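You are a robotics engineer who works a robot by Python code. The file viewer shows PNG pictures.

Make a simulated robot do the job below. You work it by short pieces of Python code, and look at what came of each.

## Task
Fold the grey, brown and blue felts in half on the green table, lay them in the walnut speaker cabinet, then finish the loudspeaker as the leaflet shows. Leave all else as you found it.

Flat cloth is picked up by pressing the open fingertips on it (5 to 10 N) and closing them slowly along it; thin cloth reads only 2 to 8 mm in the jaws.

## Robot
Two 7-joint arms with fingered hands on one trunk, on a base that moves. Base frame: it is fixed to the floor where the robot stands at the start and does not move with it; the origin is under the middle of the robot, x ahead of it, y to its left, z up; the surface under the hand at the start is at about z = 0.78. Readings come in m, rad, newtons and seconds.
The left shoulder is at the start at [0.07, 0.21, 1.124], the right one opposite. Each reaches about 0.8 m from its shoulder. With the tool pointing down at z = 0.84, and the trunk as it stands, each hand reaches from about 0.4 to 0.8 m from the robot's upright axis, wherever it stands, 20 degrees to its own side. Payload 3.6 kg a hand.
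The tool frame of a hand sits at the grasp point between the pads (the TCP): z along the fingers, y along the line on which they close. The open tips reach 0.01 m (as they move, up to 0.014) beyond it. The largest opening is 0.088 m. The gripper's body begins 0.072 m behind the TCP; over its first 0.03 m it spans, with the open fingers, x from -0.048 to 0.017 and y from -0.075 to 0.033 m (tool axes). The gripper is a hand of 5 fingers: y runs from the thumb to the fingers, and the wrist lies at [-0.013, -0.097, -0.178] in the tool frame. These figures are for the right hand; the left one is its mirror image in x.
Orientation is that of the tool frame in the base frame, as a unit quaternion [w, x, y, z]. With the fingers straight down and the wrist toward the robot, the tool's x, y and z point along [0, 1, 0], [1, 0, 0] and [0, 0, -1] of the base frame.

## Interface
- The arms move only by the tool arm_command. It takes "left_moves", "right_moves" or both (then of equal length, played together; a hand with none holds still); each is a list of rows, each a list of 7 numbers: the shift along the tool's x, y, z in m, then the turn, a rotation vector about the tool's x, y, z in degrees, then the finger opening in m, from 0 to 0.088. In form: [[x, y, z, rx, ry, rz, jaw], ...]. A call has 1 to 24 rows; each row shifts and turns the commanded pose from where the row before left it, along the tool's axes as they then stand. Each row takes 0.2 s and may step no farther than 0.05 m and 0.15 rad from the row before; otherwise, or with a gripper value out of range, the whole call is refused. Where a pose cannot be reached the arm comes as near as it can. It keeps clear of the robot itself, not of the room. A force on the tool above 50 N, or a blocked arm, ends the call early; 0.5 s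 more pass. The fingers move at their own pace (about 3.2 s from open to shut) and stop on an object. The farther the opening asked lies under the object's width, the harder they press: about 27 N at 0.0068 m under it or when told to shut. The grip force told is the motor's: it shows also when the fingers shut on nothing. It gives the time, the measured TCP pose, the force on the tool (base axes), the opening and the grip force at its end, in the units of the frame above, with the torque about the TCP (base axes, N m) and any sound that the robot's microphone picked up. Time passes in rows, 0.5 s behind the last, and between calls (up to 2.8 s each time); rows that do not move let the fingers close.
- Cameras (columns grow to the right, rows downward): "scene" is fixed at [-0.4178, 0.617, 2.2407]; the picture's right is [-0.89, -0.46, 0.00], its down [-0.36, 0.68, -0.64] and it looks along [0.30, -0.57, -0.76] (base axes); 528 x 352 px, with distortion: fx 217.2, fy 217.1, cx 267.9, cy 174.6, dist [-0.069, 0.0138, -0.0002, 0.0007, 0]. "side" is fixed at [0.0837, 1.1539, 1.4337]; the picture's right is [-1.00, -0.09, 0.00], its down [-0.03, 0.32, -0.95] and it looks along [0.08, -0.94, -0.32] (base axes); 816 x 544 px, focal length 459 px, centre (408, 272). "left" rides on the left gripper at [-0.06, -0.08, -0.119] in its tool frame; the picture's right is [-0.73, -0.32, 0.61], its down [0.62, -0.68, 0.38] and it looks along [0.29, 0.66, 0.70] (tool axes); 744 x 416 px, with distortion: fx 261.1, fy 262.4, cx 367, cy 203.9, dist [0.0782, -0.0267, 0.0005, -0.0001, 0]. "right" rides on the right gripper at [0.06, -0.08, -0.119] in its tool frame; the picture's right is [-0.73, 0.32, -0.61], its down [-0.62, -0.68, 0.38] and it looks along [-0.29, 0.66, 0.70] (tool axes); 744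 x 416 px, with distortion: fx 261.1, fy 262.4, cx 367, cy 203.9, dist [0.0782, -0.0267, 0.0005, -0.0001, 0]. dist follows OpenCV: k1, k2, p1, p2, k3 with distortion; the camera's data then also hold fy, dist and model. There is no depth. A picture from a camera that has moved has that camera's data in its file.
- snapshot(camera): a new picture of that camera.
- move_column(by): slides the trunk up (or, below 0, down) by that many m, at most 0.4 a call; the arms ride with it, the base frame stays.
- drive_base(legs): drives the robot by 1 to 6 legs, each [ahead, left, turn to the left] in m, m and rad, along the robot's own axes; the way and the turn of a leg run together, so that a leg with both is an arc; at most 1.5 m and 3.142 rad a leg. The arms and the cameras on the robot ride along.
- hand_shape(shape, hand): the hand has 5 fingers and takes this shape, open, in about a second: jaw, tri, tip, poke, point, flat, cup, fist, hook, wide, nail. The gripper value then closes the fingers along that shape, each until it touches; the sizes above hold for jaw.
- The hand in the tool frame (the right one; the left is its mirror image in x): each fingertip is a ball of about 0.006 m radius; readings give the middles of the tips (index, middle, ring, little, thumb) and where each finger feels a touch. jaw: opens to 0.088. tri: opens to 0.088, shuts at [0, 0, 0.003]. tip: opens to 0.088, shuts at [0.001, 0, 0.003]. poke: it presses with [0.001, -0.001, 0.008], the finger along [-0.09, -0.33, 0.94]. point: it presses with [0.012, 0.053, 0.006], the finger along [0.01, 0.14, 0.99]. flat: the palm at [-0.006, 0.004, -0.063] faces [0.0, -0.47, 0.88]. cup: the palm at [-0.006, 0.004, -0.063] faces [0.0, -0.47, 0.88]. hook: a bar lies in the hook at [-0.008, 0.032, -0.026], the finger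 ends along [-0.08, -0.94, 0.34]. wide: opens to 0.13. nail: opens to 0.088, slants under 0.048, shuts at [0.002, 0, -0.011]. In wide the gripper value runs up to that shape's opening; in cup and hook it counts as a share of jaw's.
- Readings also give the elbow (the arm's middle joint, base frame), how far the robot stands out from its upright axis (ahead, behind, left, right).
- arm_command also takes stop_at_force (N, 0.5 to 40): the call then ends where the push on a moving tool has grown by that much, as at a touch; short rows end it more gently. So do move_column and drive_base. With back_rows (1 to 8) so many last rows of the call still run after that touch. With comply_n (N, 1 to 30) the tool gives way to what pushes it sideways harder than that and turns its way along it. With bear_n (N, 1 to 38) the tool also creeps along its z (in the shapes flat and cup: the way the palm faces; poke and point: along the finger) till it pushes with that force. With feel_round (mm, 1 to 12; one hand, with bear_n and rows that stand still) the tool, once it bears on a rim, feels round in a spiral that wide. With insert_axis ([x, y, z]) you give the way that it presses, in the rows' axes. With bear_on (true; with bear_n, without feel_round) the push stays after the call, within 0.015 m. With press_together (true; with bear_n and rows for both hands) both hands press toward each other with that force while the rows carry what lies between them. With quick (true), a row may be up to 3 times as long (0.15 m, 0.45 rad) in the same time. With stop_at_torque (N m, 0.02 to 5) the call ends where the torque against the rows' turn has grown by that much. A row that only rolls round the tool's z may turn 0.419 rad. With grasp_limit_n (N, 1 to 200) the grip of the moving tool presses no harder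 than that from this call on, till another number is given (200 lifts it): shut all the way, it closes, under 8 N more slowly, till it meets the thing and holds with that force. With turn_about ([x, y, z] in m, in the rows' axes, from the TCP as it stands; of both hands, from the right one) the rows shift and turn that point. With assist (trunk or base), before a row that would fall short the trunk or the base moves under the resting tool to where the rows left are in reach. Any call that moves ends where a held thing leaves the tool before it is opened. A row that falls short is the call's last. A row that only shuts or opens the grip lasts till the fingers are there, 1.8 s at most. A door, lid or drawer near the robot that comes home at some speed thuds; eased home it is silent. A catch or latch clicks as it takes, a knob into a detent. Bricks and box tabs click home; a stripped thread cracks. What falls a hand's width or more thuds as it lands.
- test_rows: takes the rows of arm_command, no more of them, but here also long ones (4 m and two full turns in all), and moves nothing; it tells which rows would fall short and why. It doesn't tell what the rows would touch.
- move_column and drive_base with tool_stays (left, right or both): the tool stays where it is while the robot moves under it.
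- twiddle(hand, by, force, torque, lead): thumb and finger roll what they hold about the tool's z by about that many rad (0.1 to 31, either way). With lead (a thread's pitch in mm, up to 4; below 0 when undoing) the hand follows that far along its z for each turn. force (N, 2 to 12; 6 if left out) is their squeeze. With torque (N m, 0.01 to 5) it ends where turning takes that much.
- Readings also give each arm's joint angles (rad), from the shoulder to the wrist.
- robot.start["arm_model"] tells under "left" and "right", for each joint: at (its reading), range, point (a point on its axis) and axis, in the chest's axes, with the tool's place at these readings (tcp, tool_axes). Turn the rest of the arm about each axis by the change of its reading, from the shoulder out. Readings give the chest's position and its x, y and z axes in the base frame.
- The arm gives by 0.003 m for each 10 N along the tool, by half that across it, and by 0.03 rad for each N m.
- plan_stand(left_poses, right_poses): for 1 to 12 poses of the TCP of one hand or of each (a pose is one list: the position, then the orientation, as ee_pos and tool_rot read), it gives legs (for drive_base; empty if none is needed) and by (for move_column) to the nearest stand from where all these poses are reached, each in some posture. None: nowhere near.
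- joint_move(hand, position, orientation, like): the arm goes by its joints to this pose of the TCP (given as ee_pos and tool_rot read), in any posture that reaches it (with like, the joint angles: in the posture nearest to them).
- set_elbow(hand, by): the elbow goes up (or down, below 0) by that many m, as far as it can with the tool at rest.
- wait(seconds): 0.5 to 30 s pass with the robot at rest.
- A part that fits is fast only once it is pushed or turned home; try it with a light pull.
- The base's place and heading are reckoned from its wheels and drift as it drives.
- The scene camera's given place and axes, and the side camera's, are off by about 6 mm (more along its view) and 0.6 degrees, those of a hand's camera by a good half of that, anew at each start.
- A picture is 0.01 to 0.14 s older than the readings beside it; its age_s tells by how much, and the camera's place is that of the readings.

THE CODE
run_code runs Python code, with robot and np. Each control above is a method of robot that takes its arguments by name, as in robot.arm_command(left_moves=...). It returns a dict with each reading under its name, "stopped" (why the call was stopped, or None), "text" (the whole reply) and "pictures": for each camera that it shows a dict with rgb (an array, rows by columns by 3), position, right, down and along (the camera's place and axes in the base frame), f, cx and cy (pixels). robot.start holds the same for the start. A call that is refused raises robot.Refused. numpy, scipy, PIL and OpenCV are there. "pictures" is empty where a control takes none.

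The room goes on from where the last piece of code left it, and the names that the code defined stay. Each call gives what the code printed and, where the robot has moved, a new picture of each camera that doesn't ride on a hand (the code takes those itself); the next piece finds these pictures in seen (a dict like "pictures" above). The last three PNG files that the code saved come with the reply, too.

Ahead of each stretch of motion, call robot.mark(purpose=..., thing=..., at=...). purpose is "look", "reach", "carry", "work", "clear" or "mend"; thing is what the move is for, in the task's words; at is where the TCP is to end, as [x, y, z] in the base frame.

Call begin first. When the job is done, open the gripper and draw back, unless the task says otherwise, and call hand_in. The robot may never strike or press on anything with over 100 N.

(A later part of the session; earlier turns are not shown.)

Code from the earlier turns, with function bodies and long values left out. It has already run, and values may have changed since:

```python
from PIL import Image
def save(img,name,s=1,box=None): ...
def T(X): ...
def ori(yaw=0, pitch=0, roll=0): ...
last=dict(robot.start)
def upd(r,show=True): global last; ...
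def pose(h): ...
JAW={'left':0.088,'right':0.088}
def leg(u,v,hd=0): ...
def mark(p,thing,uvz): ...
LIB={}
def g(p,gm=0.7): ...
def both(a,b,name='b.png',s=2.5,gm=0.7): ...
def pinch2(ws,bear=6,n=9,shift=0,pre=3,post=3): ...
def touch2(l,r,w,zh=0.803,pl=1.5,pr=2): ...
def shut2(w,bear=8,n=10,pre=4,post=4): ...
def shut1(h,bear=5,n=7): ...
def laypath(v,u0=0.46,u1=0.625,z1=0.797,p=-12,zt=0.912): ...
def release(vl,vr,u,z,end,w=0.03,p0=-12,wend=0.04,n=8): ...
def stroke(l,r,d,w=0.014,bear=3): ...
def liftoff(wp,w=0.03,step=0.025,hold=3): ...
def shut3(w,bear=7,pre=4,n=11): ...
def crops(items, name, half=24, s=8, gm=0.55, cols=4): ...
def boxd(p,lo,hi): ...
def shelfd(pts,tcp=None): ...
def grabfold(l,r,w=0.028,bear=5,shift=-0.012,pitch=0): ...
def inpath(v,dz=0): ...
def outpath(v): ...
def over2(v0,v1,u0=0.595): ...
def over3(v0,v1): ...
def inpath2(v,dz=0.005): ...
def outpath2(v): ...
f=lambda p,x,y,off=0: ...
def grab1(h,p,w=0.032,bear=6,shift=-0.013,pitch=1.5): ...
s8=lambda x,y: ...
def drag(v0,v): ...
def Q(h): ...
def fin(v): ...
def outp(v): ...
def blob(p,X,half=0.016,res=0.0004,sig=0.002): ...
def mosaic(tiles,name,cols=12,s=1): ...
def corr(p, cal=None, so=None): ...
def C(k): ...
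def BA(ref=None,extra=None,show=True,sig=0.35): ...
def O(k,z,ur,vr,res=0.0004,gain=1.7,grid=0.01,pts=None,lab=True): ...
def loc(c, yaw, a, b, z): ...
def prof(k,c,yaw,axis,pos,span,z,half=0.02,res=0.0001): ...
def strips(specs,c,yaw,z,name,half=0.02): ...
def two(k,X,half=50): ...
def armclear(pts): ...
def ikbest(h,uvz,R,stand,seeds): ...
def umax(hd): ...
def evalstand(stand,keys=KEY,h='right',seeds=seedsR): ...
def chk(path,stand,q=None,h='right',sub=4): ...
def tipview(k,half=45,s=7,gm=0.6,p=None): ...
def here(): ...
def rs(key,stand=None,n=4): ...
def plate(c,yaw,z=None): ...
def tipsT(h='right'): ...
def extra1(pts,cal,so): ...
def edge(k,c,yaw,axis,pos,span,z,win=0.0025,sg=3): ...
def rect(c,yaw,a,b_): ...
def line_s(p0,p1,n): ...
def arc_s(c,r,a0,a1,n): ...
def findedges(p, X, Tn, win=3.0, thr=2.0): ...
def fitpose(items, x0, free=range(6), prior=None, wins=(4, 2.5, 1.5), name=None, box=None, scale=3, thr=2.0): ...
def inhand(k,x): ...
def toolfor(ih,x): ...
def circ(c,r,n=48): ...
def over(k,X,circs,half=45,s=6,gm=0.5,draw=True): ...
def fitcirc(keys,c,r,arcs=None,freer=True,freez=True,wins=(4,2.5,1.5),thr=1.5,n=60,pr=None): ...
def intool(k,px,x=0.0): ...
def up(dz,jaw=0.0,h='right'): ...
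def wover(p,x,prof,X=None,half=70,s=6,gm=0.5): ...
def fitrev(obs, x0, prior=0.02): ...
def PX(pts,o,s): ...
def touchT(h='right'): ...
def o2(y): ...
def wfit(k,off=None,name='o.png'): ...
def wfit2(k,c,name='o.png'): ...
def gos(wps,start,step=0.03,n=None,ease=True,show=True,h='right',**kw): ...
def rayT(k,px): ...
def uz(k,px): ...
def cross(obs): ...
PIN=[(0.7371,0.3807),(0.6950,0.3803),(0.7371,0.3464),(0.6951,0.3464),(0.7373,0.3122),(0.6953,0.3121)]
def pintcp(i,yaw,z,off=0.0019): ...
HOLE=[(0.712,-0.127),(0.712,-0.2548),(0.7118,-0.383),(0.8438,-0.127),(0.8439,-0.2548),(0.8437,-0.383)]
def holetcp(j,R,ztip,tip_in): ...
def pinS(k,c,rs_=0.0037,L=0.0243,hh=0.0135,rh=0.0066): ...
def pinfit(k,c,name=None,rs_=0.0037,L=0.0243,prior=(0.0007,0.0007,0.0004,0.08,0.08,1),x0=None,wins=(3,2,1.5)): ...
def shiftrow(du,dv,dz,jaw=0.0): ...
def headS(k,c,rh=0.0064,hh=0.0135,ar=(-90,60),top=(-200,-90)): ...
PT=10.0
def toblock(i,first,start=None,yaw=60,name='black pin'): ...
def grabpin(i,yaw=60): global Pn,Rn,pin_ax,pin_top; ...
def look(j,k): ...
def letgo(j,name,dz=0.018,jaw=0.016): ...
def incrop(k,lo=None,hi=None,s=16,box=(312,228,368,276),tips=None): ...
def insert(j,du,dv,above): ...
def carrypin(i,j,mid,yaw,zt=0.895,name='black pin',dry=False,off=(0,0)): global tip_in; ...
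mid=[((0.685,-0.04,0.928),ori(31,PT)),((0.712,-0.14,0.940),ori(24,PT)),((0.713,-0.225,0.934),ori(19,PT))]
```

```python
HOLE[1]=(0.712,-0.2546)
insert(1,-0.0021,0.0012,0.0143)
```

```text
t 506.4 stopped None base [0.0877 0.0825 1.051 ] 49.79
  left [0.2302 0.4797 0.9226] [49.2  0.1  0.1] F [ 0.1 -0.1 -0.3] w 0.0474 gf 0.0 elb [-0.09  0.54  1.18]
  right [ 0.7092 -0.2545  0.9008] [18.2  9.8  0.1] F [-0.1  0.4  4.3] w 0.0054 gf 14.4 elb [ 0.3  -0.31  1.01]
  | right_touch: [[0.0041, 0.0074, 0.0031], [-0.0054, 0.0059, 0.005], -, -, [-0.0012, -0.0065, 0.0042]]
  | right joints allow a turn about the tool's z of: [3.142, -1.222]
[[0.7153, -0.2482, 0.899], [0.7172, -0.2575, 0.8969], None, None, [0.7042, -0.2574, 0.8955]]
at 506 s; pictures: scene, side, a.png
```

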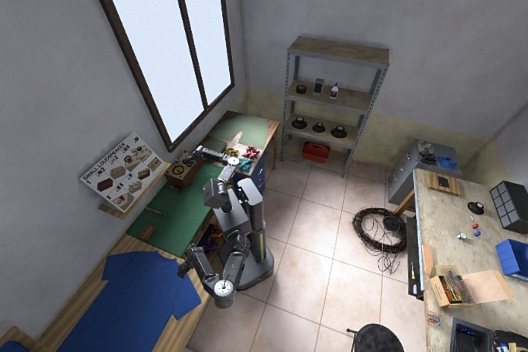

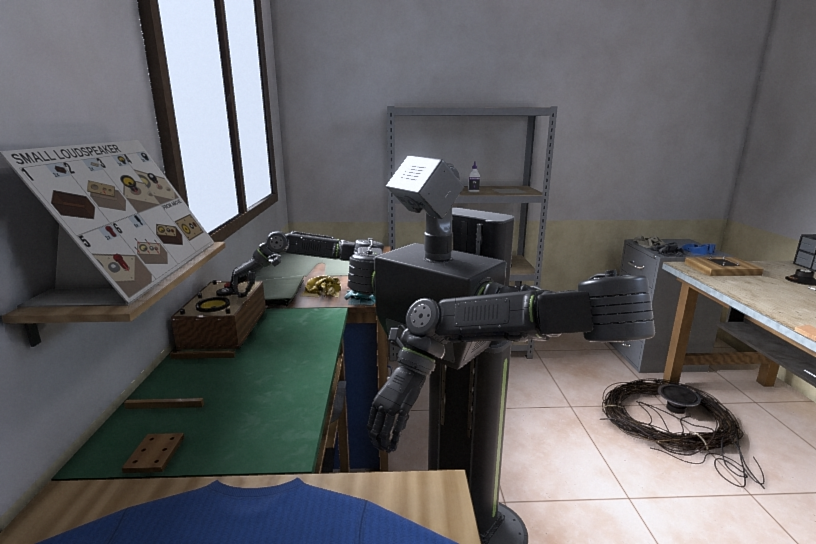

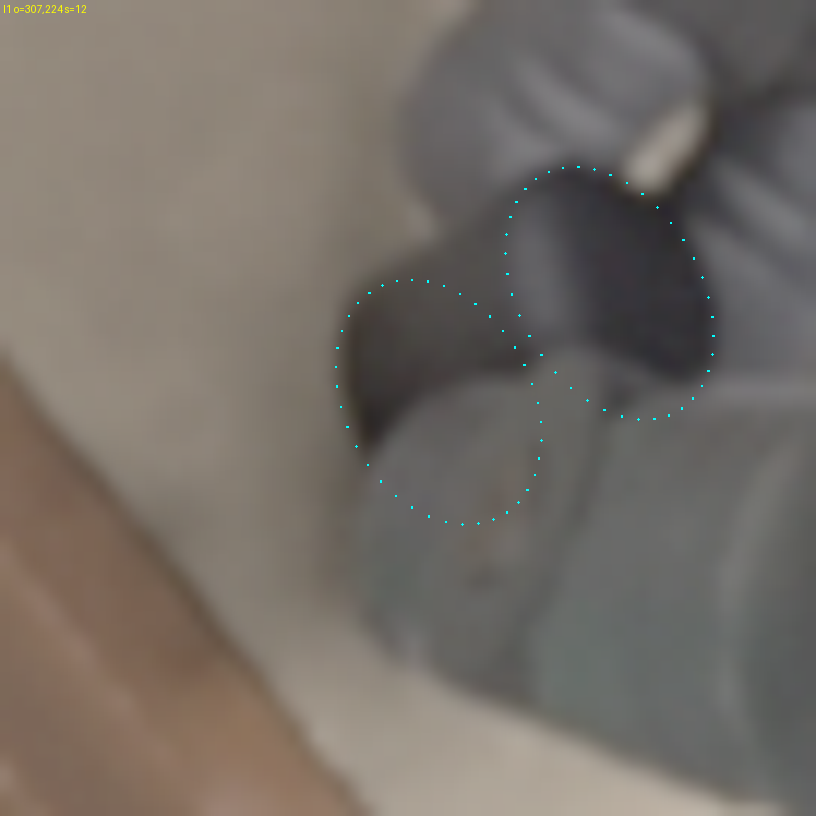

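```python
letgo(1,'sixth black pin',dz=0.028,jaw=0.02)
save(g(LIB['J1'],0.6),'/tmp/b.png',2)
```

```text
t 508.5 stopped None base [0.0876 0.0825 1.0509] 49.79
  left [0.2307 0.4795 0.9227] [49.2  0.1  0.1] F [-0.3 -0.2  0.3] w 0.0474 gf 0.1 elb [-0.09  0.54  1.18]
  right [ 0.7098 -0.2554  0.9267] [18.1  9.9  0. ] F [-0.3  0.2  0.6] w 0.0222 gf 0.1 elb [ 0.31 -0.31  1.02]
  | right joints allow a turn about the tool's z of: [2.967, -1.047]
pose [ 0.7119 -0.2538  0.9022] [0. 0. 0.] sd mm [0.31 0.05 0.38] [0. 0. 0.] n 51 med px 0.09
at 508 s; pictures: scene, side, a.png, b.png
```

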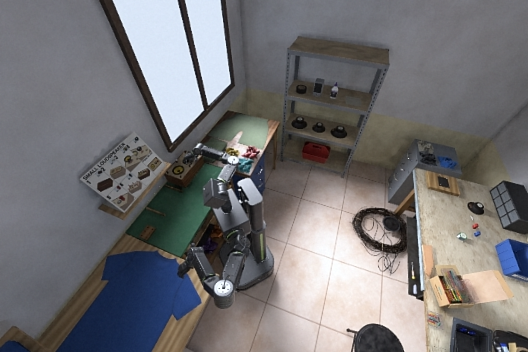

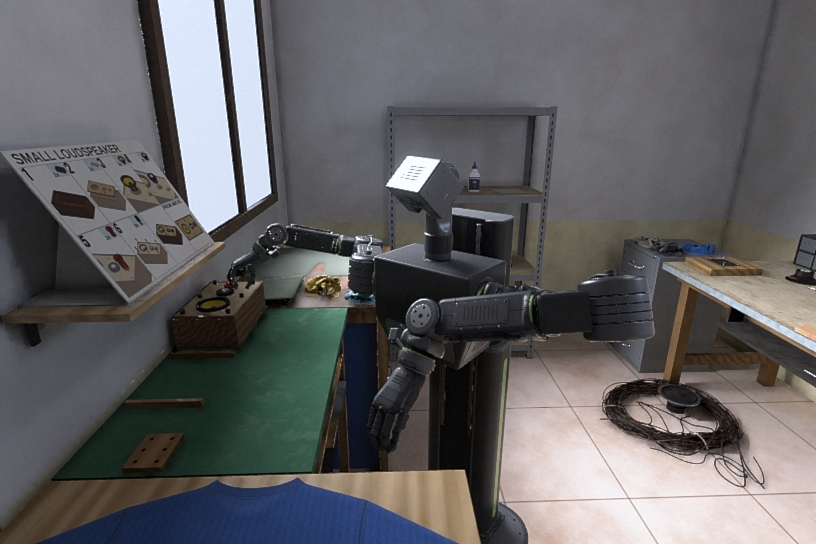

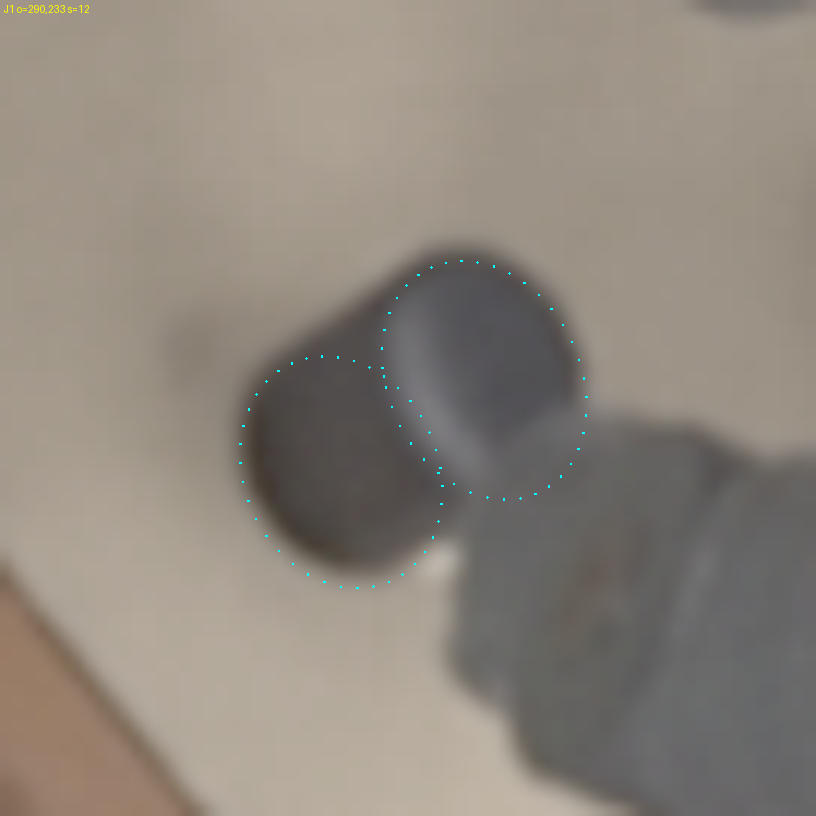

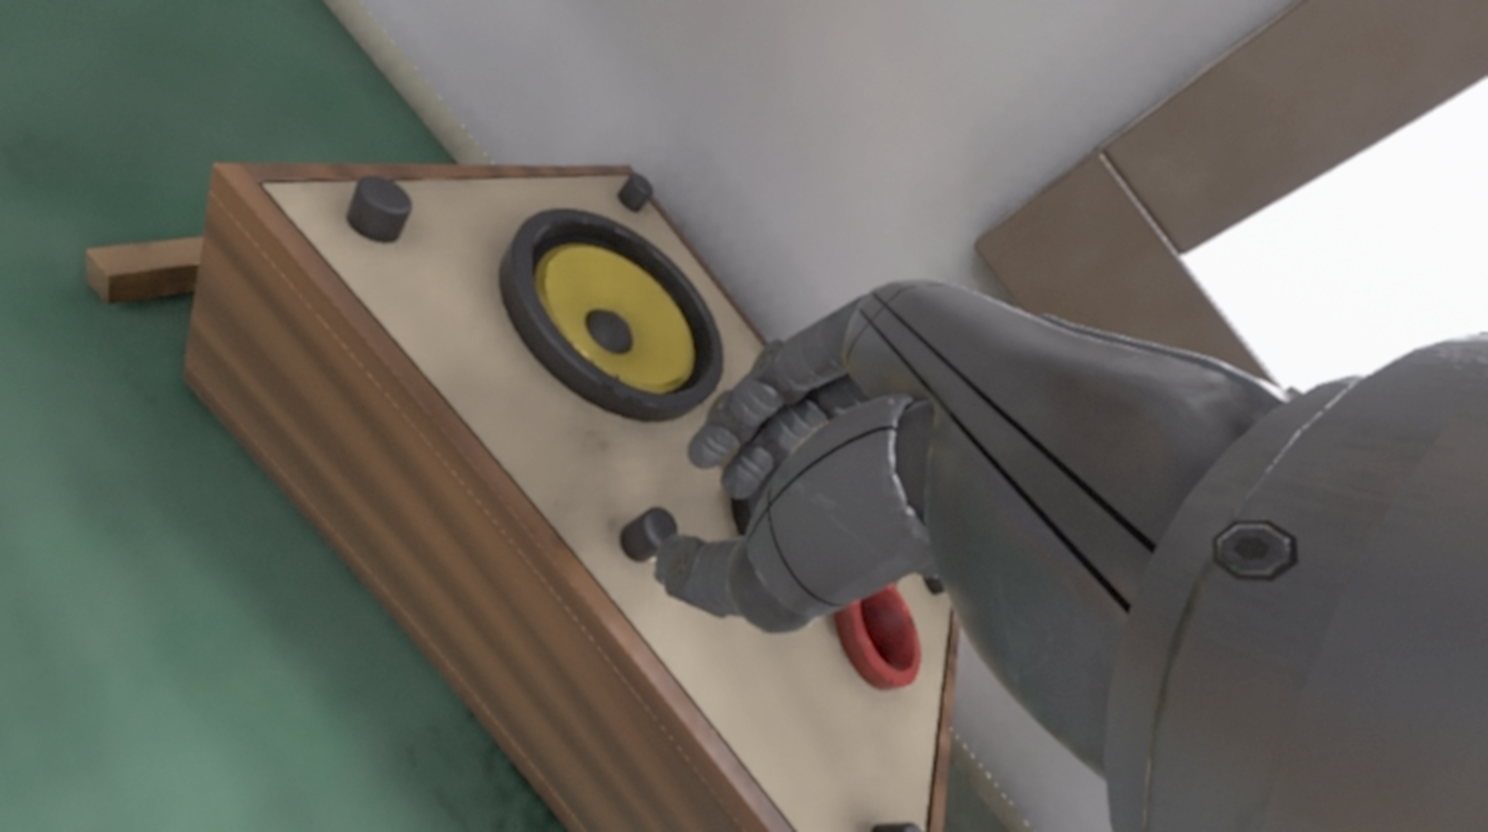

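```python
mark('work','sixth black pin',(0.7118,-0.2553,0.910))
r=upd(robot.hand_shape(shape='poke',hand='right'),False)
print(last['right_gripper_width'],last['right_fingertips'])
JAW['right']=0.088
P_,R_=pose('right'); ft=np.array(last['right_fingertips'][0]); tipw=T(P_+R_@ft); print(tipw)
du,dv=0.7119-tipw[0],-0.2542-tipw[1]; dz=tipw[2]-0.006-0.9022; print(du,dv,dz)
rs('Q0'); save(g(LIB['Q0'],0.6),'/tmp/a.png',2)
```

```text
0.0 [[0.0023, 0.0023, 0.0026], [-0.008, -0.0026, -0.0352], [-0.0213, -0.0063, -0.0407], [-0.0319, -0.0071, -0.0469], [0.0094, 0.0002, -0.0333]]
[ 0.7116 -0.2521  0.9244]
0.00033331064053832016 -0.0020524931785049216 0.016235529192444642
at 510 s; pictures: scene, side, a.png
```

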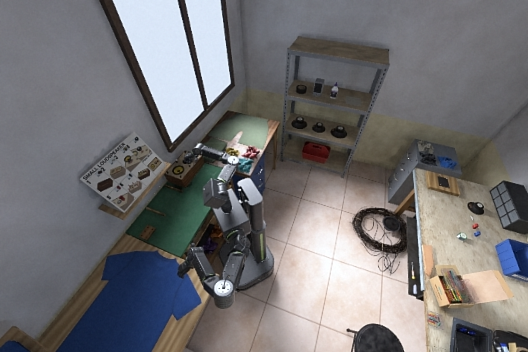

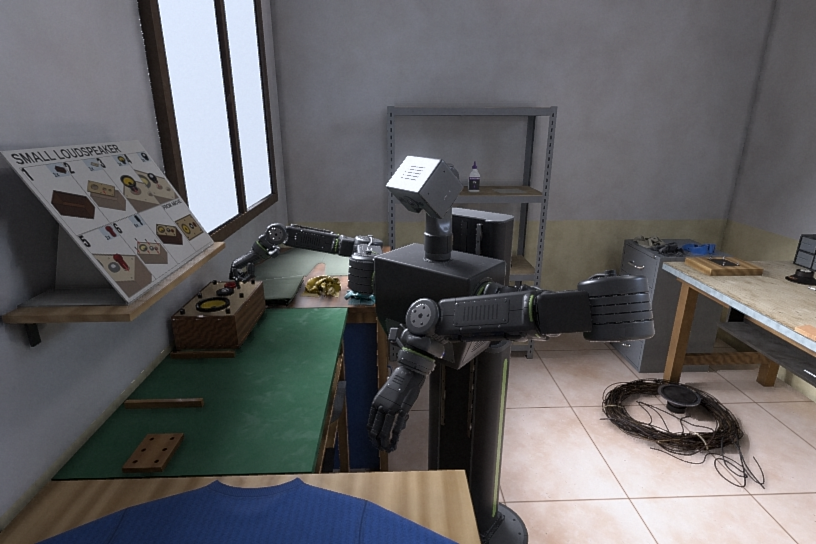

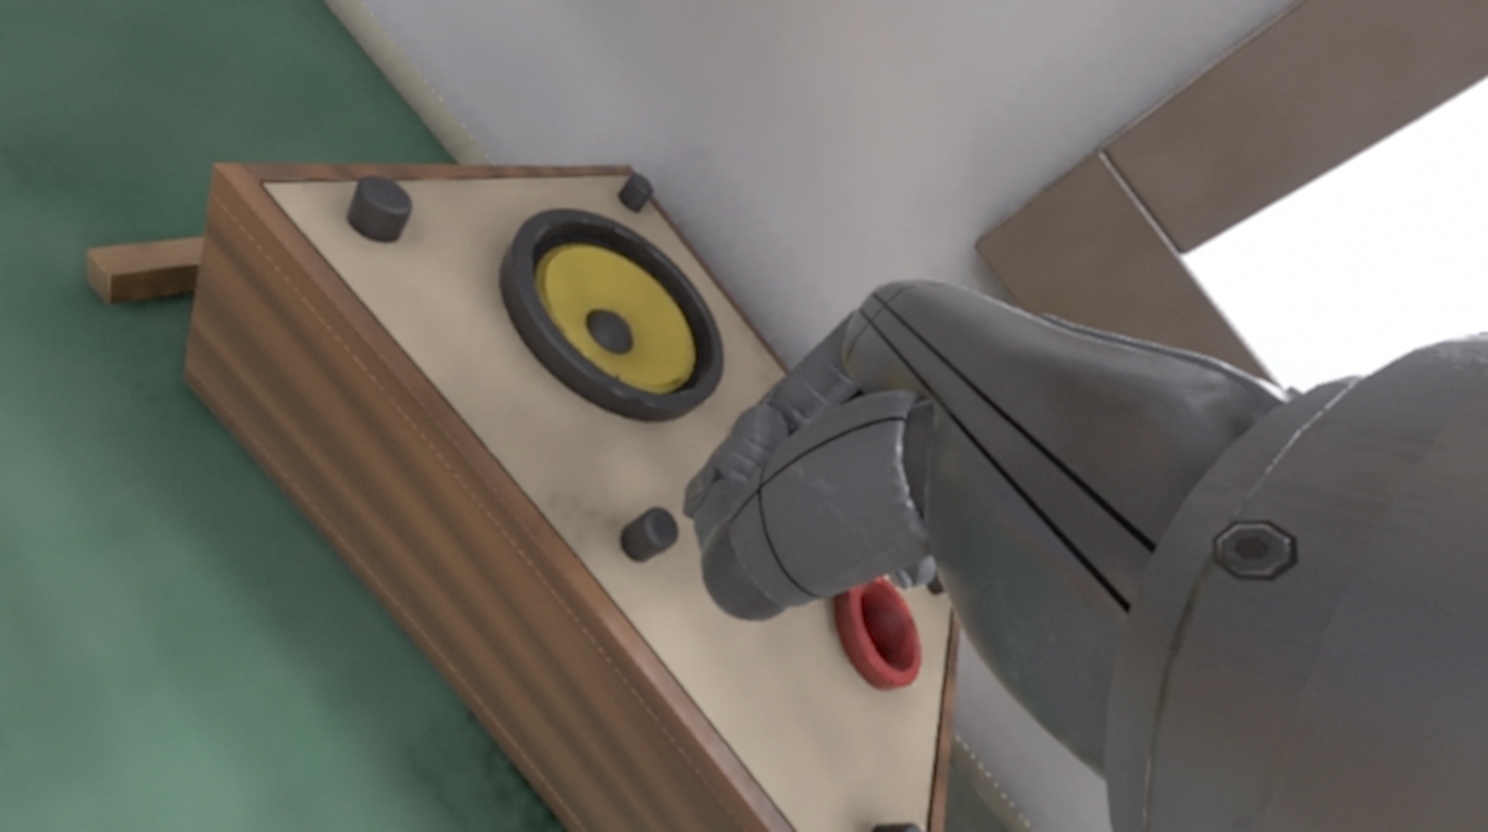

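```python
rows=[shiftrow(du*0.7,dv*0.7,-0.007),shiftrow(du*0.3,dv*0.3,-0.0065)]
r=upd(robot.arm_command(right_moves=rows),False); print(T(pose('right')[0]),last['right_force'])
dn=[float(x) for x in pose('right')[1].T@np.array([0,0,-1.])]
try:
    r=upd(robot.arm_command(right_moves=[[0,0,0,0,0,0,0.0]]*8,bear_n=30,insert_axis=dn))
except robot.Refused as e:
    print('refused',e); r=upd(robot.arm_command(right_moves=[[0,0,0,0,0,0,0.0]]*8,bear_n=30))
print(last['right_fingertips'][0],touchT()); print(r['text'][-400:])
rs('Q1'); Image.fromarray(over('Q1',(*HOLE[1],0.897),[((*HOLE[1],0.888),0.0064),((*HOLE[1],0.9015),0.0064)],half=34,s=12,gm=0.45)).save('/tmp/a.png')
```

```text
[ 0.7102 -0.2571  0.9135] [-0.6, 0.5, 1.4]
t 512.8 stopped None base [0.0877 0.0825 1.0497] 49.79
  left [0.2275 0.4804 0.9224] [49.2  0.1 -0.1] F [ 0.   0.1 -0.1] w 0.0474 gf 0.2 elb [-0.09  0.54  1.18]
  right [ 0.7087 -0.2571  0.9113] [18.  11.1 -0.1] F [ 2.4 -5.4 30.5] w 0.0 gf 0.0 elb [ 0.3  -0.31  1.01]
  | left_mean force: [0.0, -0.14, 0.05]
  | right_mean force: [2.0, -2.84, 21.42]
  | right_touch: [[0.0047, 0.004, 0.008], -, -, -, -]
  | right joints allow a turn about the tool's z of: [3.142, -1.222]
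[0.0018, 0.0017, 0.0033] [[0.7124, -0.2509, 0.9042], None, None, None, None]
2.494, -1.499, 1.74, 1.655, -0.958, -0.265]
right_elbow: [0.34, -0.268, 1.01]
right joints allow a turn about the tool's z of: [3.142, -1.222]
trunk travel left (down, up): [-0.585, 0.355]
robot x, y, heading: [0.0768, 0.0927, 0.993]
stands out: [0.45, 0.27, 0.51, 0.74]
chest position: [0.0726, 0.0911, 1.0497]
chest axes: [[0.5487, 0.836, 0.0009], [-0.836, 0.5487, -0.0026], [-0.0027, 0.0006, 1.0]]
at 513 s; pictures: scene, side, a.png
```

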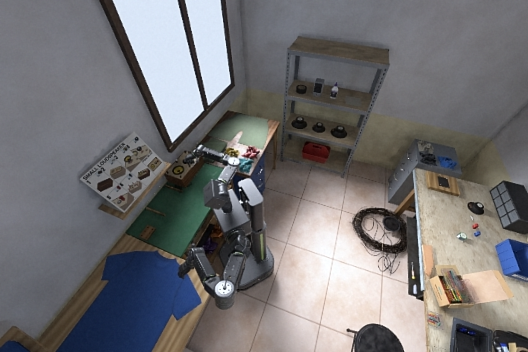

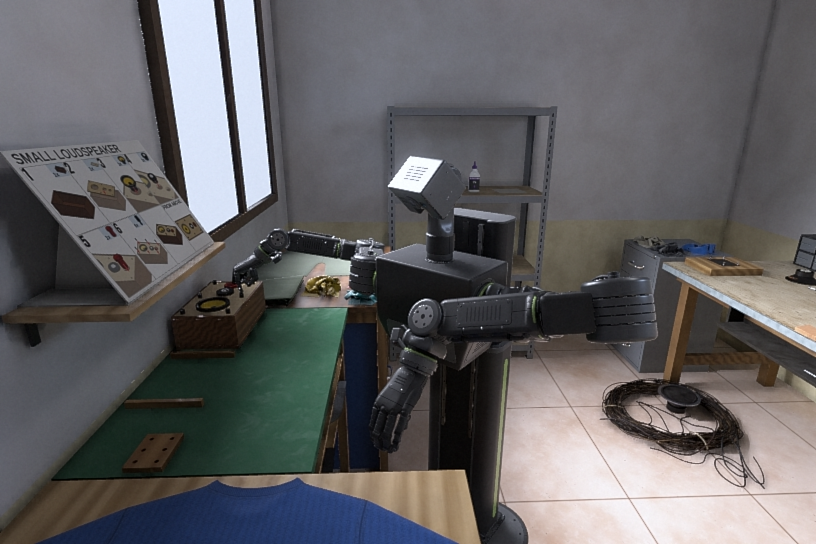

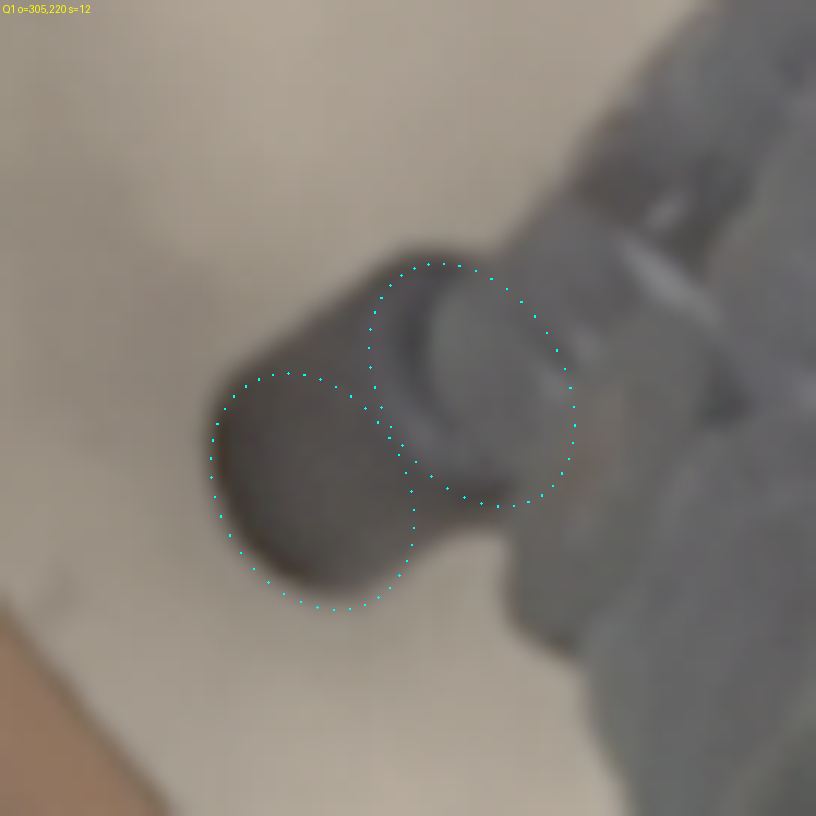

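```python
r=upd(robot.arm_command(right_moves=[shiftrow(0.0003,-0.0007,-0.002),shiftrow(0.0003,-0.0007,-0.002),shiftrow(0.0,-0.0003,-0.0015)]))
print(last['right_fingertips'][0],touchT())
rs('Q2'); Image.fromarray(over('Q2',(*HOLE[1],0.897),[((*HOLE[1],0.888),0.0064),((*HOLE[1],0.9015),0.0064)],half=34,s=12,gm=0.45)).save('/tmp/a.png')
```

```text
t 514.0 stopped None base [0.0877 0.0825 1.0497] 49.79
  left [0.227  0.4812 0.9222] [49.3  0.1 -0.1] F [ 0.3 -0.   0.1] w 0.0474 gf 0.0 elb [-0.09  0.54  1.18]
  right [ 0.7092 -0.2572  0.9104] [18.  11.4  0. ] F [ 4.2 -1.8 38.9] w 0.0 gf 0.2 elb [ 0.31 -0.31  1.01]
  | right_touch: [[0.0042, 0.0034, 0.0085], -, -, -, -]
  | right joints allow a turn about the tool's z of: [3.142, -1.222]
[0.0018, -0.0006, 0.0013] [[0.7127, -0.2517, 0.9027], None, None, None, None]
at 514 s; pictures: scene, side, a.png
```

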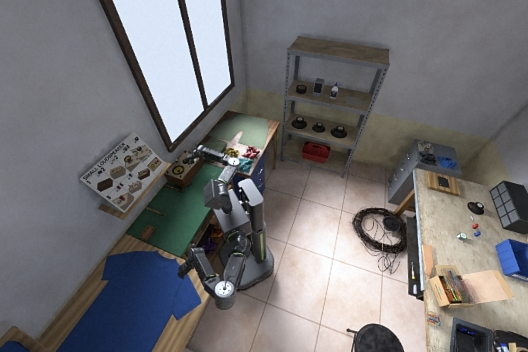

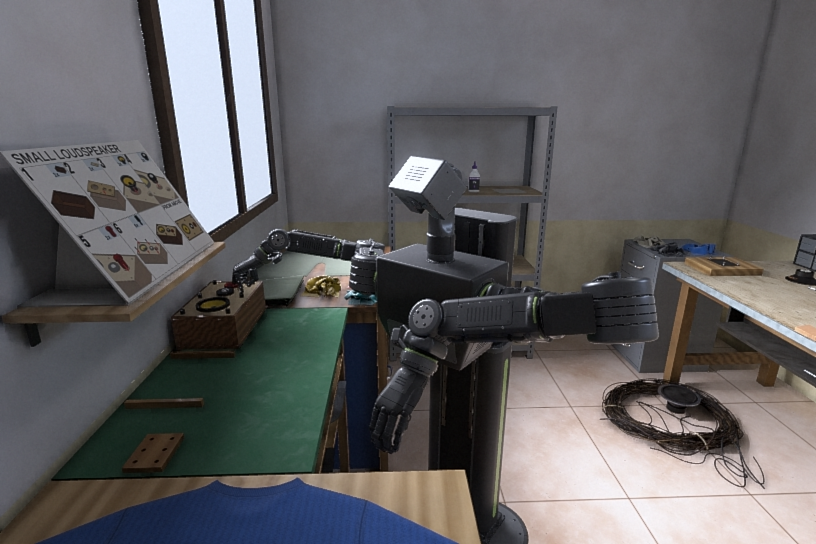

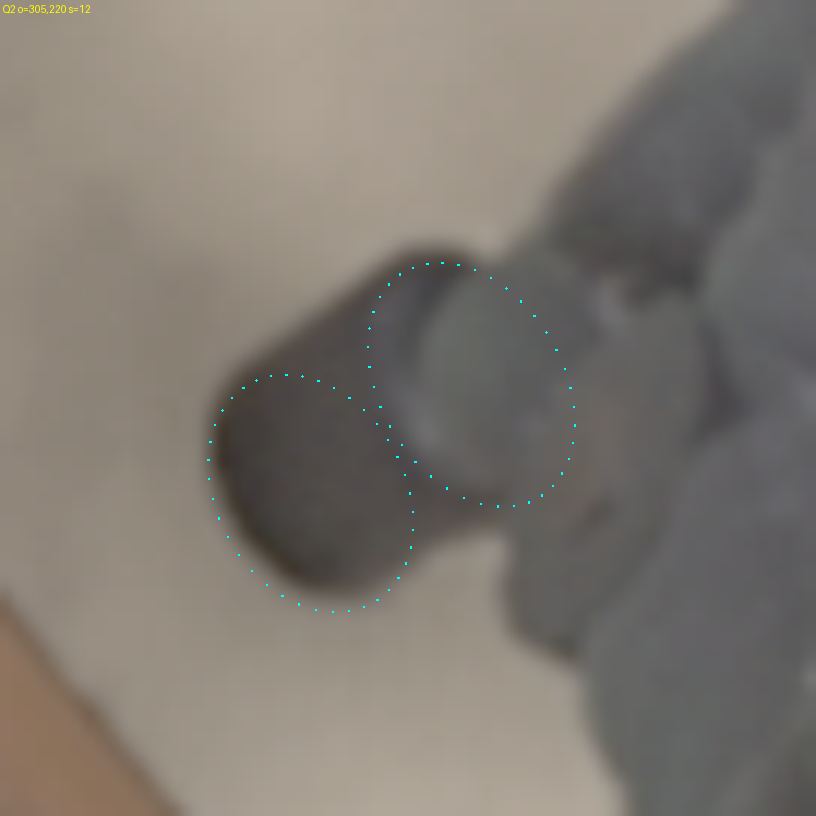

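```python
r=upd(robot.arm_command(right_moves=[shiftrow(-0.0003,0.0,0.012),shiftrow(-0.0002,0.0003,0.012),shiftrow(0,0.0007,0.010)]))
rs('Q3')
x=fitpose([(C('Q3'),headS('Q3',(*HOLE[1],0.9),ar=(-90,30)))],np.r_[HOLE[1],0.9015,0,0,0],free=[0,1,2],prior=[.0004,.0004,.003,1,1,1],wins=(3,2,1.5),thr=1)
x=fitpose([(C('Q0'),headS('Q0',(*HOLE[1],0.9),ar=(-90,30)))],np.r_[HOLE[1],0.9015,0,0,0],free=[0,1,2],prior=[.0004,.0004,.003,1,1,1],wins=(3,2,1.5),thr=1)
Image.fromarray(np.hstack([over(k,(*HOLE[1],0.897),[((*HOLE[1],0.888),0.0064),((*HOLE[1],0.9015),0.0064)],half=28,s=12,gm=0.45) for k in ('Q0','Q3')])).save('/tmp/a.png')
```

```text
t 515.1 stopped None base [0.0876 0.0825 1.0494] 49.79
  left [0.2305 0.4797 0.9231] [49.3  0.1  0.1] F [-0.1  0.2 -0.2] w 0.0474 gf 0.1 elb [-0.09  0.54  1.18]
  right [ 0.7106 -0.2571  0.9267] [18.1  9.9  0. ] F [0.3 0.4 0.7] w 0.0 gf 0.1 elb [ 0.31 -0.31  1.02]
  | right joints allow a turn about the tool's z of: [2.967, -1.047]
pose [ 0.7115 -0.2543  0.9016] [0. 0. 0.] sd mm [0.5  0.06 0.61] [0. 0. 0.] n 51 med px 0.1
pose [ 0.7119 -0.2538  0.9021] [0. 0. 0.] sd mm [0.32 0.06 0.38] [0. 0. 0.] n 51 med px 0.09
at 515 s; pictures: scene, side, a.png
```

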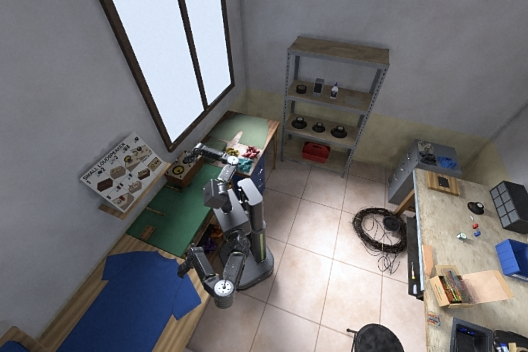

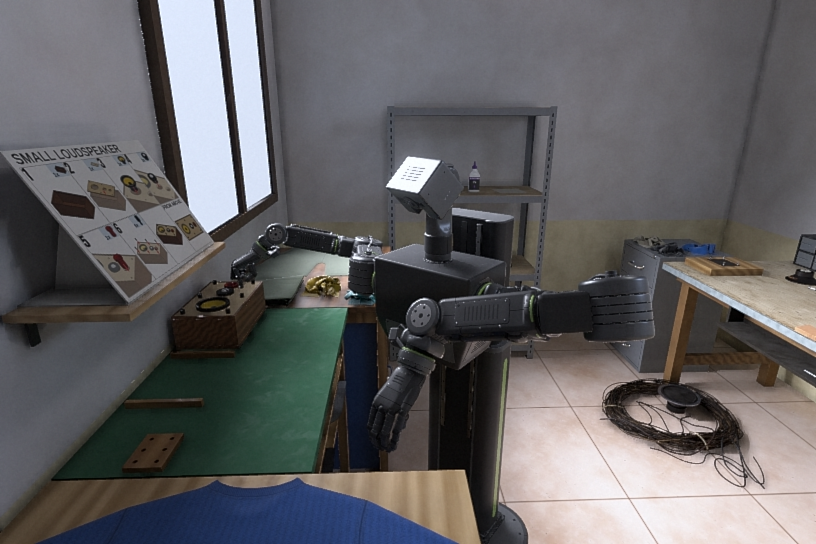

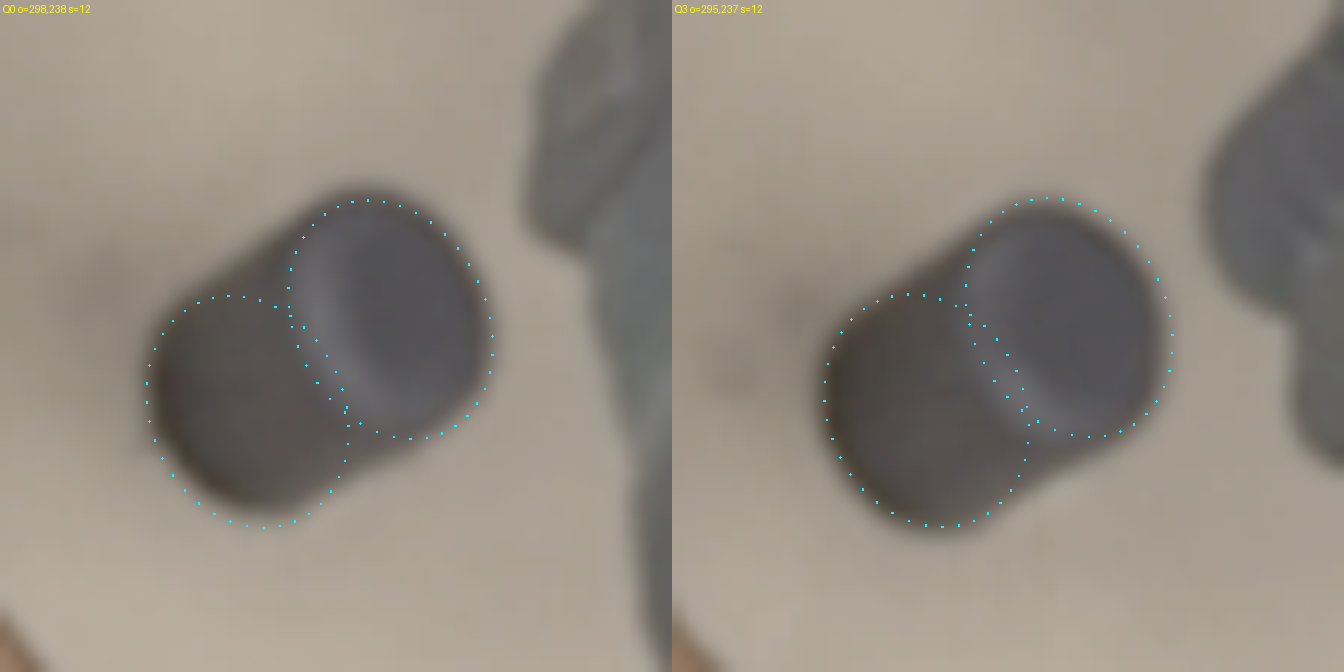

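```python
for k in ('Q0','Q3'):
    x=fitpose([(C(k),headS(k,(*HOLE[0],0.9),ar=(-90,60)))],np.r_[HOLE[0],0.902,0,0,0],free=[0,1],wins=(3,2,1.5),thr=1)
    x=fitpose([(C(k),headS(k,(*HOLE[1],0.9),ar=(-90,60)))],np.r_[HOLE[1],0.902,0,0,0],free=[0,1],wins=(3,2,1.5),thr=1)
r=upd(robot.hand_shape(shape='tri',hand='right'),False); JAW['right']=0.088
X0=T(pose('right')[0]); tgt=np.array([0.7116-0.0018,-0.2545-0.0006,0.9015]); d=tgt-X0
rows=[[0,0,0,0,0,0,0.02],shiftrow(d[0]*0.7,d[1]*0.7,d[2]*0.35,0.02),shiftrow(d[0]*0.3,d[1]*0.3,d[2]*0.3,0.02),up(d[2]*0.22,0.02),up(d[2]*0.13,0.02),[0,0,0,0,0,0,0.0],[0,0,0,0,0,0,0.0]]
r=upd(robot.arm_command(right_moves=rows,grasp_limit_n=14)); JAW['right']=0.0
print(touchT()); F0=T(last['right_mean force']); rs('Q4')
```

```text
pose [ 0.712  -0.1264  0.902 ] [0. 0. 0.] sd mm [0.05 0.05 0.  ] [0. 0. 0.] n 48 med px 0.12
pose [ 0.712  -0.2539  0.902 ] [0. 0. 0.] sd mm [0.05 0.04 0.  ] [0. 0. 0.] n 48 med px 0.08
pose [ 0.712  -0.1262  0.902 ] [0. 0. 0.] sd mm [0.05 0.05 0.  ] [0. 0. 0.] n 48 med px 0.11
pose [ 0.7111 -0.2543  0.902 ] [0. 0. 0.] sd mm [0.05 0.05 0.  ] [0. 0. 0.] n 48 med px 0.1
t 520.4 stopped None base [0.0877 0.0825 1.0495] 49.79
  left [0.2306 0.4795 0.9227] [49.2  0.1  0.1] F [-0.3 -0.1 -0.3] w 0.0474 gf 0.0 elb [-0.09  0.54  1.18]
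  right [ 0.7097 -0.2553  0.9011] [18.1  9.9  0. ] F [-1.2  0.3  0.6] w 0.0046 gf 13.7 elb [ 0.3  -0.31  1.01]
  | left_mean force: [-0.35, -0.14, -0.1]
  | right_mean force: [-0.94, 0.15, 1.0]
  | right_touch: [[0.0047, 0.0067, 0.0027], [-0.0058, 0.0064, 0.0031], -, -, [0.0001, -0.0053, 0.0034]]
  | right joints allow a turn about the tool's z of: [3.142, -1.222]
[[0.7149, -0.2486, 0.8996], [0.718, -0.2587, 0.8991], None, None, [0.7052, -0.2566, 0.8968]]
at 520 s; pictures: scene, side
```

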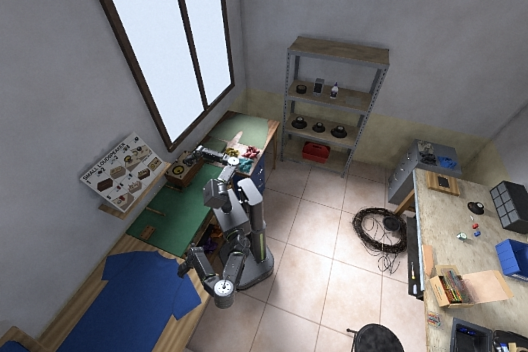

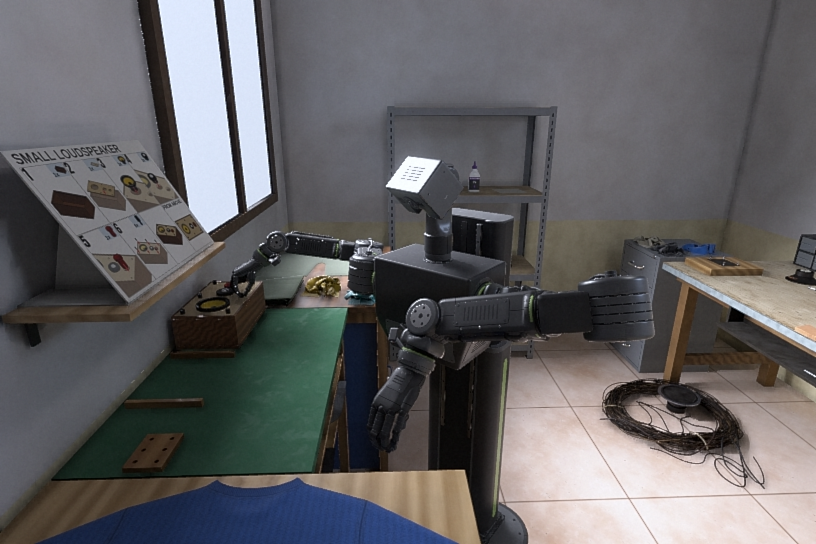

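```python
r=upd(robot.arm_command(right_moves=[up(0.0012),up(0.0013),up(0),up(0)]))
print(touchT(),F0); rs('Q5')
Image.fromarray(np.hstack([over(k,(*HOLE[1],0.897),[((0.7114,-0.2544,0.888),0.0064),((0.7114,-0.2544,0.9015),0.0064)],half=34,s=12,gm=0.45) for k in ('Q4','Q5')])).save('/tmp/a.png')
```

```text
t 521.3 stopped None base [0.0876 0.0825 1.0495] 49.79
  left [0.2306 0.4795 0.9227] [49.2  0.1  0.1] F [-0.4 -0.1 -0.1] w 0.0474 gf 0.1 elb [-0.09  0.54  1.18]
  right [ 0.7098 -0.2551  0.9035] [18.1  9.9  0. ] F [-0.9  0.1  0.8] w 0.0045 gf 13.8 elb [ 0.3  -0.31  1.01]
  | left_mean force: [-0.3, -0.12, -0.06]
  | right_mean force: [-1.1, 0.29, 0.79]
  | right_touch: [[0.0058, 0.0046, 0.0032], [-0.006, 0.0041, 0.0032], -, -, [0.0008, -0.005, 0.0025]]
  | right joints allow a turn about the tool's z of: [3.142, -1.222]
[[0.7128, -0.248, 0.9011], [0.716, -0.2594, 0.901], None, None, [0.7053, -0.2557, 0.9002]] [-0.9143  0.265   1.    ]
at 521 s; pictures: scene, side, a.png
```

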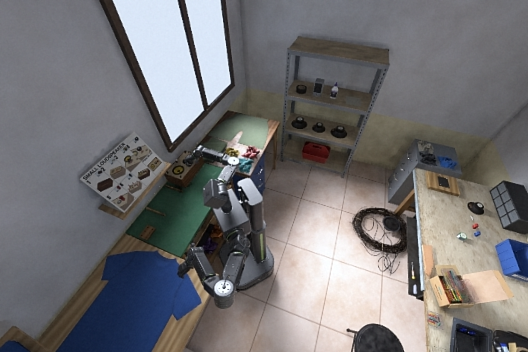

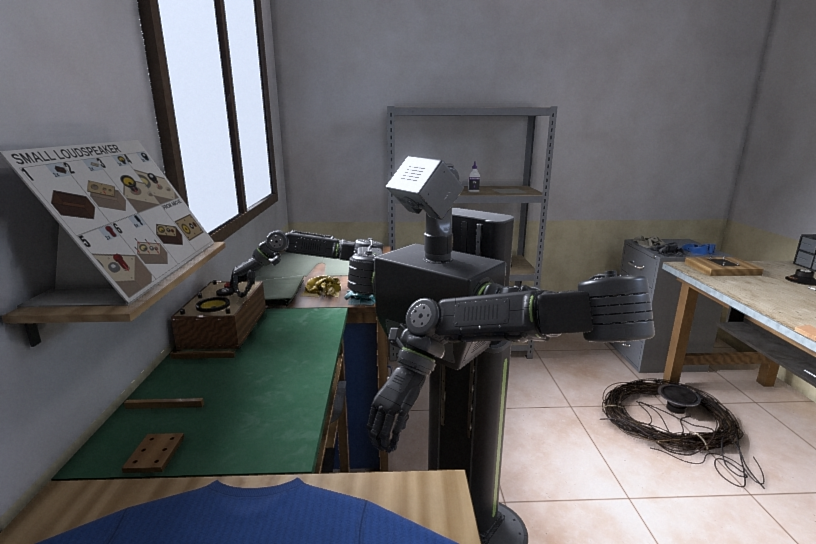

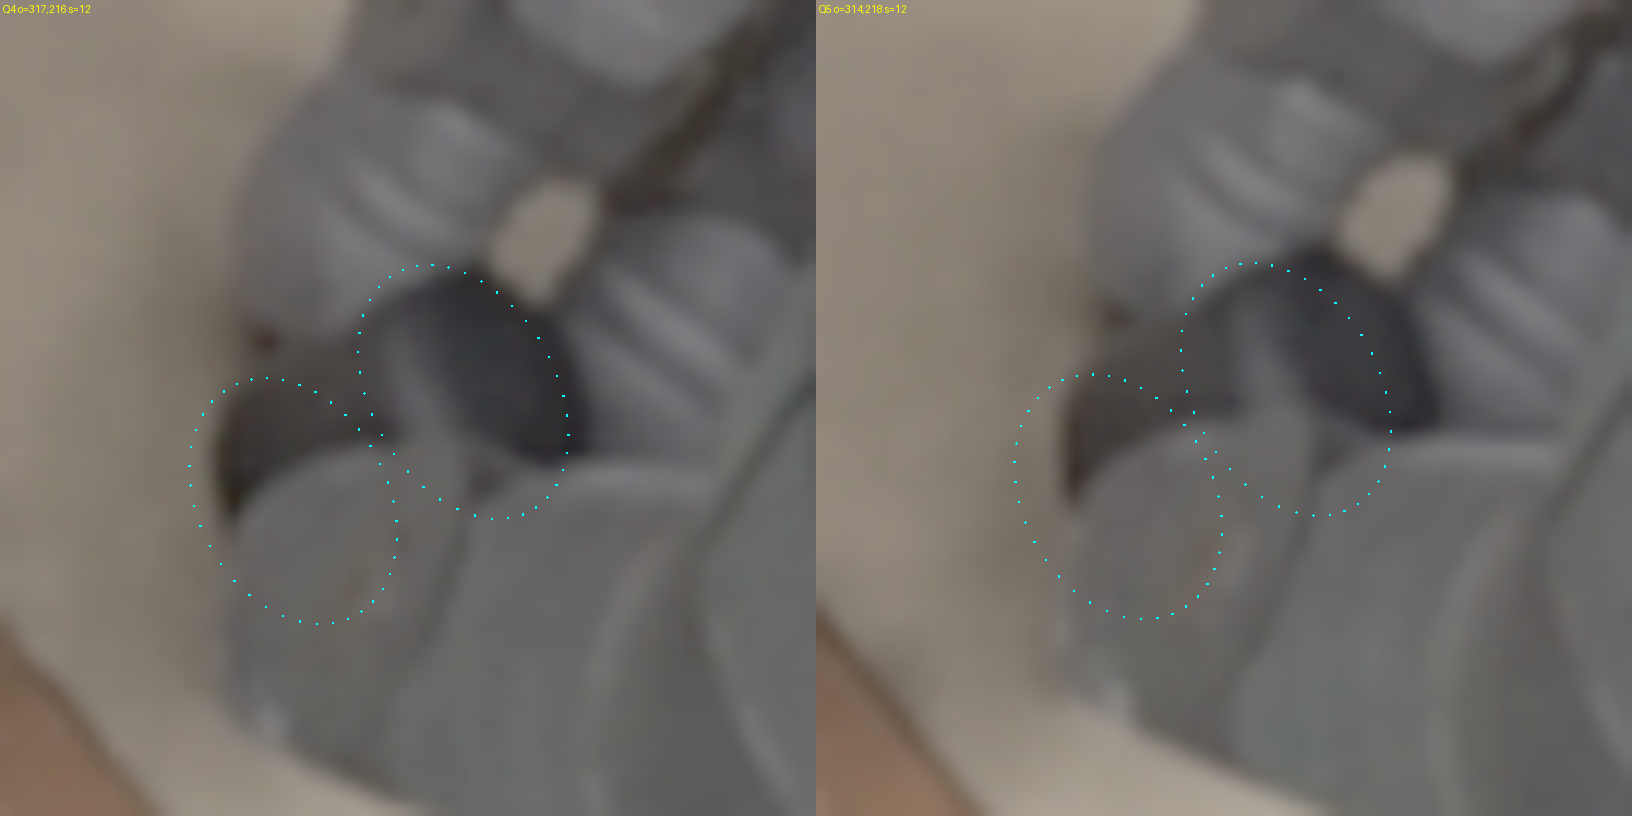

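```python
r=upd(robot.arm_command(right_moves=[up(-0.002),up(-0.002)],stop_at_force=5)); print(touchT())
letgo(1,'sixth black pin',dz=0.026,jaw=0.022)
for X,R in [((0.66,-0.25,1.04),ori(15,0)),((0.64,-0.25,1.05),ori(15,-8)),((0.64,-0.28,1.05),ori(10,-10)),((0.62,-0.30,1.05),ori(10,-15))]:
    q=chk([((0.71,-0.255,0.926),ori(18,10)),((0.70,-0.255,0.97),ori(17,4)),(X,R)],here())
```

```text
t 522.1 stopped None base [0.0877 0.0825 1.0496] 49.79
  left [0.2304 0.4796 0.9226] [49.2  0.1  0.1] F [-0.4  0.1  0. ] w 0.0474 gf 0.1 elb [-0.09  0.54  1.18]
  right [ 0.7099 -0.2554  0.9009] [18.1  9.9  0. ] F [-0.8  0.5  3. ] w 0.0045 gf 14.3 elb [ 0.3  -0.31  1.01]
  | right_touch: [[0.005, 0.0062, 0.0031], [-0.0042, 0.005, 0.0032], -, -, [0.0009, -0.0063, 0.0029]]
  | right joints allow a turn about the tool's z of: [3.142, -1.222]
[[0.7146, -0.2486, 0.8989], [0.7164, -0.2577, 0.8986], None, None, [0.7042, -0.2563, 0.897]]
t 524.1 stopped None base [0.0876 0.0825 1.0495] 49.79
  left [0.2307 0.4795 0.9227] [49.2  0.1  0.1] F [-0.2 -0.1 -0.5] w 0.0474 gf 0.1 elb [-0.09  0.54  1.18]
  right [ 0.7101 -0.2551  0.926 ] [18.1  9.9  0. ] F [-0.2  0.3  0.2] w 0.0218 gf 0.0 elb [ 0.31 -0.31  1.02]
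  | right joints allow a turn about the tool's z of: [2.967, -1.047]
pose [ 0.7119 -0.2548  0.9023] [0. 0. 0.] sd mm [0.33 0.06 0.4 ] [0. 0. 0.] n 51 med px 0.1
[ 0.71  -0.255  0.926] err 0.0 q [ 1.71  2.48 -1.45  1.74  1.67 -0.99 -0.24] elb [ 0.31 -0.31  1.02] cab 0.167
[ 0.7   -0.255  0.97 ] err 0.0 q [ 1.58  2.44 -1.29  1.7   1.72 -1.15 -0.17] elb [ 0.32 -0.31  1.06] shelf 0.208
[ 0.66 -0.25  1.04] err 0.0 q [ 1.44  2.48 -1.05  1.73  1.8  -1.35 -0.08] elb [ 0.31 -0.31  1.09] shelf 0.213
[ 0.71  -0.255  0.926] err 0.0 q [ 1.71  2.48 -1.45  1.74  1.67 -0.99 -0.24] elb [ 0.31 -0.31  1.02] cab 0.167
[ 0.7   -0.255  0.97 ] err 0.0 q [ 1.58  2.44 -1.29  1.7   1.72 -1.15 -0.17] elb [ 0.32 -0.31  1.06] shelf 0.208
[ 0.64 -0.25  1.05] err 0.0 q [ 1.24  2.53 -1.02  1.69  1.94 -1.38 -0.1 ] elb [ 0.3  -0.3   1.14] shelf 0.214
[ 0.71  -0.255  0.926] err 0.0 q [ 1.71  2.48 -1.45  1.74  1.67 -0.99 -0.24] elb [ 0.31 -0.31  1.02] cab 0.167
[ 0.7   -0.255  0.97 ] err 0.0 q [ 1.58  2.44 -1.29  1.7   1.72 -1.15 -0.17] elb [ 0.32 -0.31  1.06] shelf 0.208
[ 0.64 -0.28  1.05] err 0.7 q [ 1.19  2.54 -1.04  1.59  1.96 -1.38 -0.12] elb [ 0.3  -0.29  1.15] shelf 0.236
[ 0.71  -0.255  0.926] err 0.0 q [ 1.71  2.48 -1.45  1.74  1.67 -0.99 -0.24] elb [ 0.31 -0.31  1.02] cab 0.167
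[ 0.7   -0.255  0.97 ] err 0.0 q [ 1.58  2.44 -1.29  1.7   1.72 -1.15 -0.17] elb [ 0.32 -0.31  1.06] shelf 0.208
[ 0.62 -0.3   1.05] err 18.1 q [ 1.05  2.54 -1.11  1.47  2.08 -1.38 -0.24] elb [ 0.31 -0.28  1.18] shelf 0.251
at 524 s; pictures: scene, side, a.png
```

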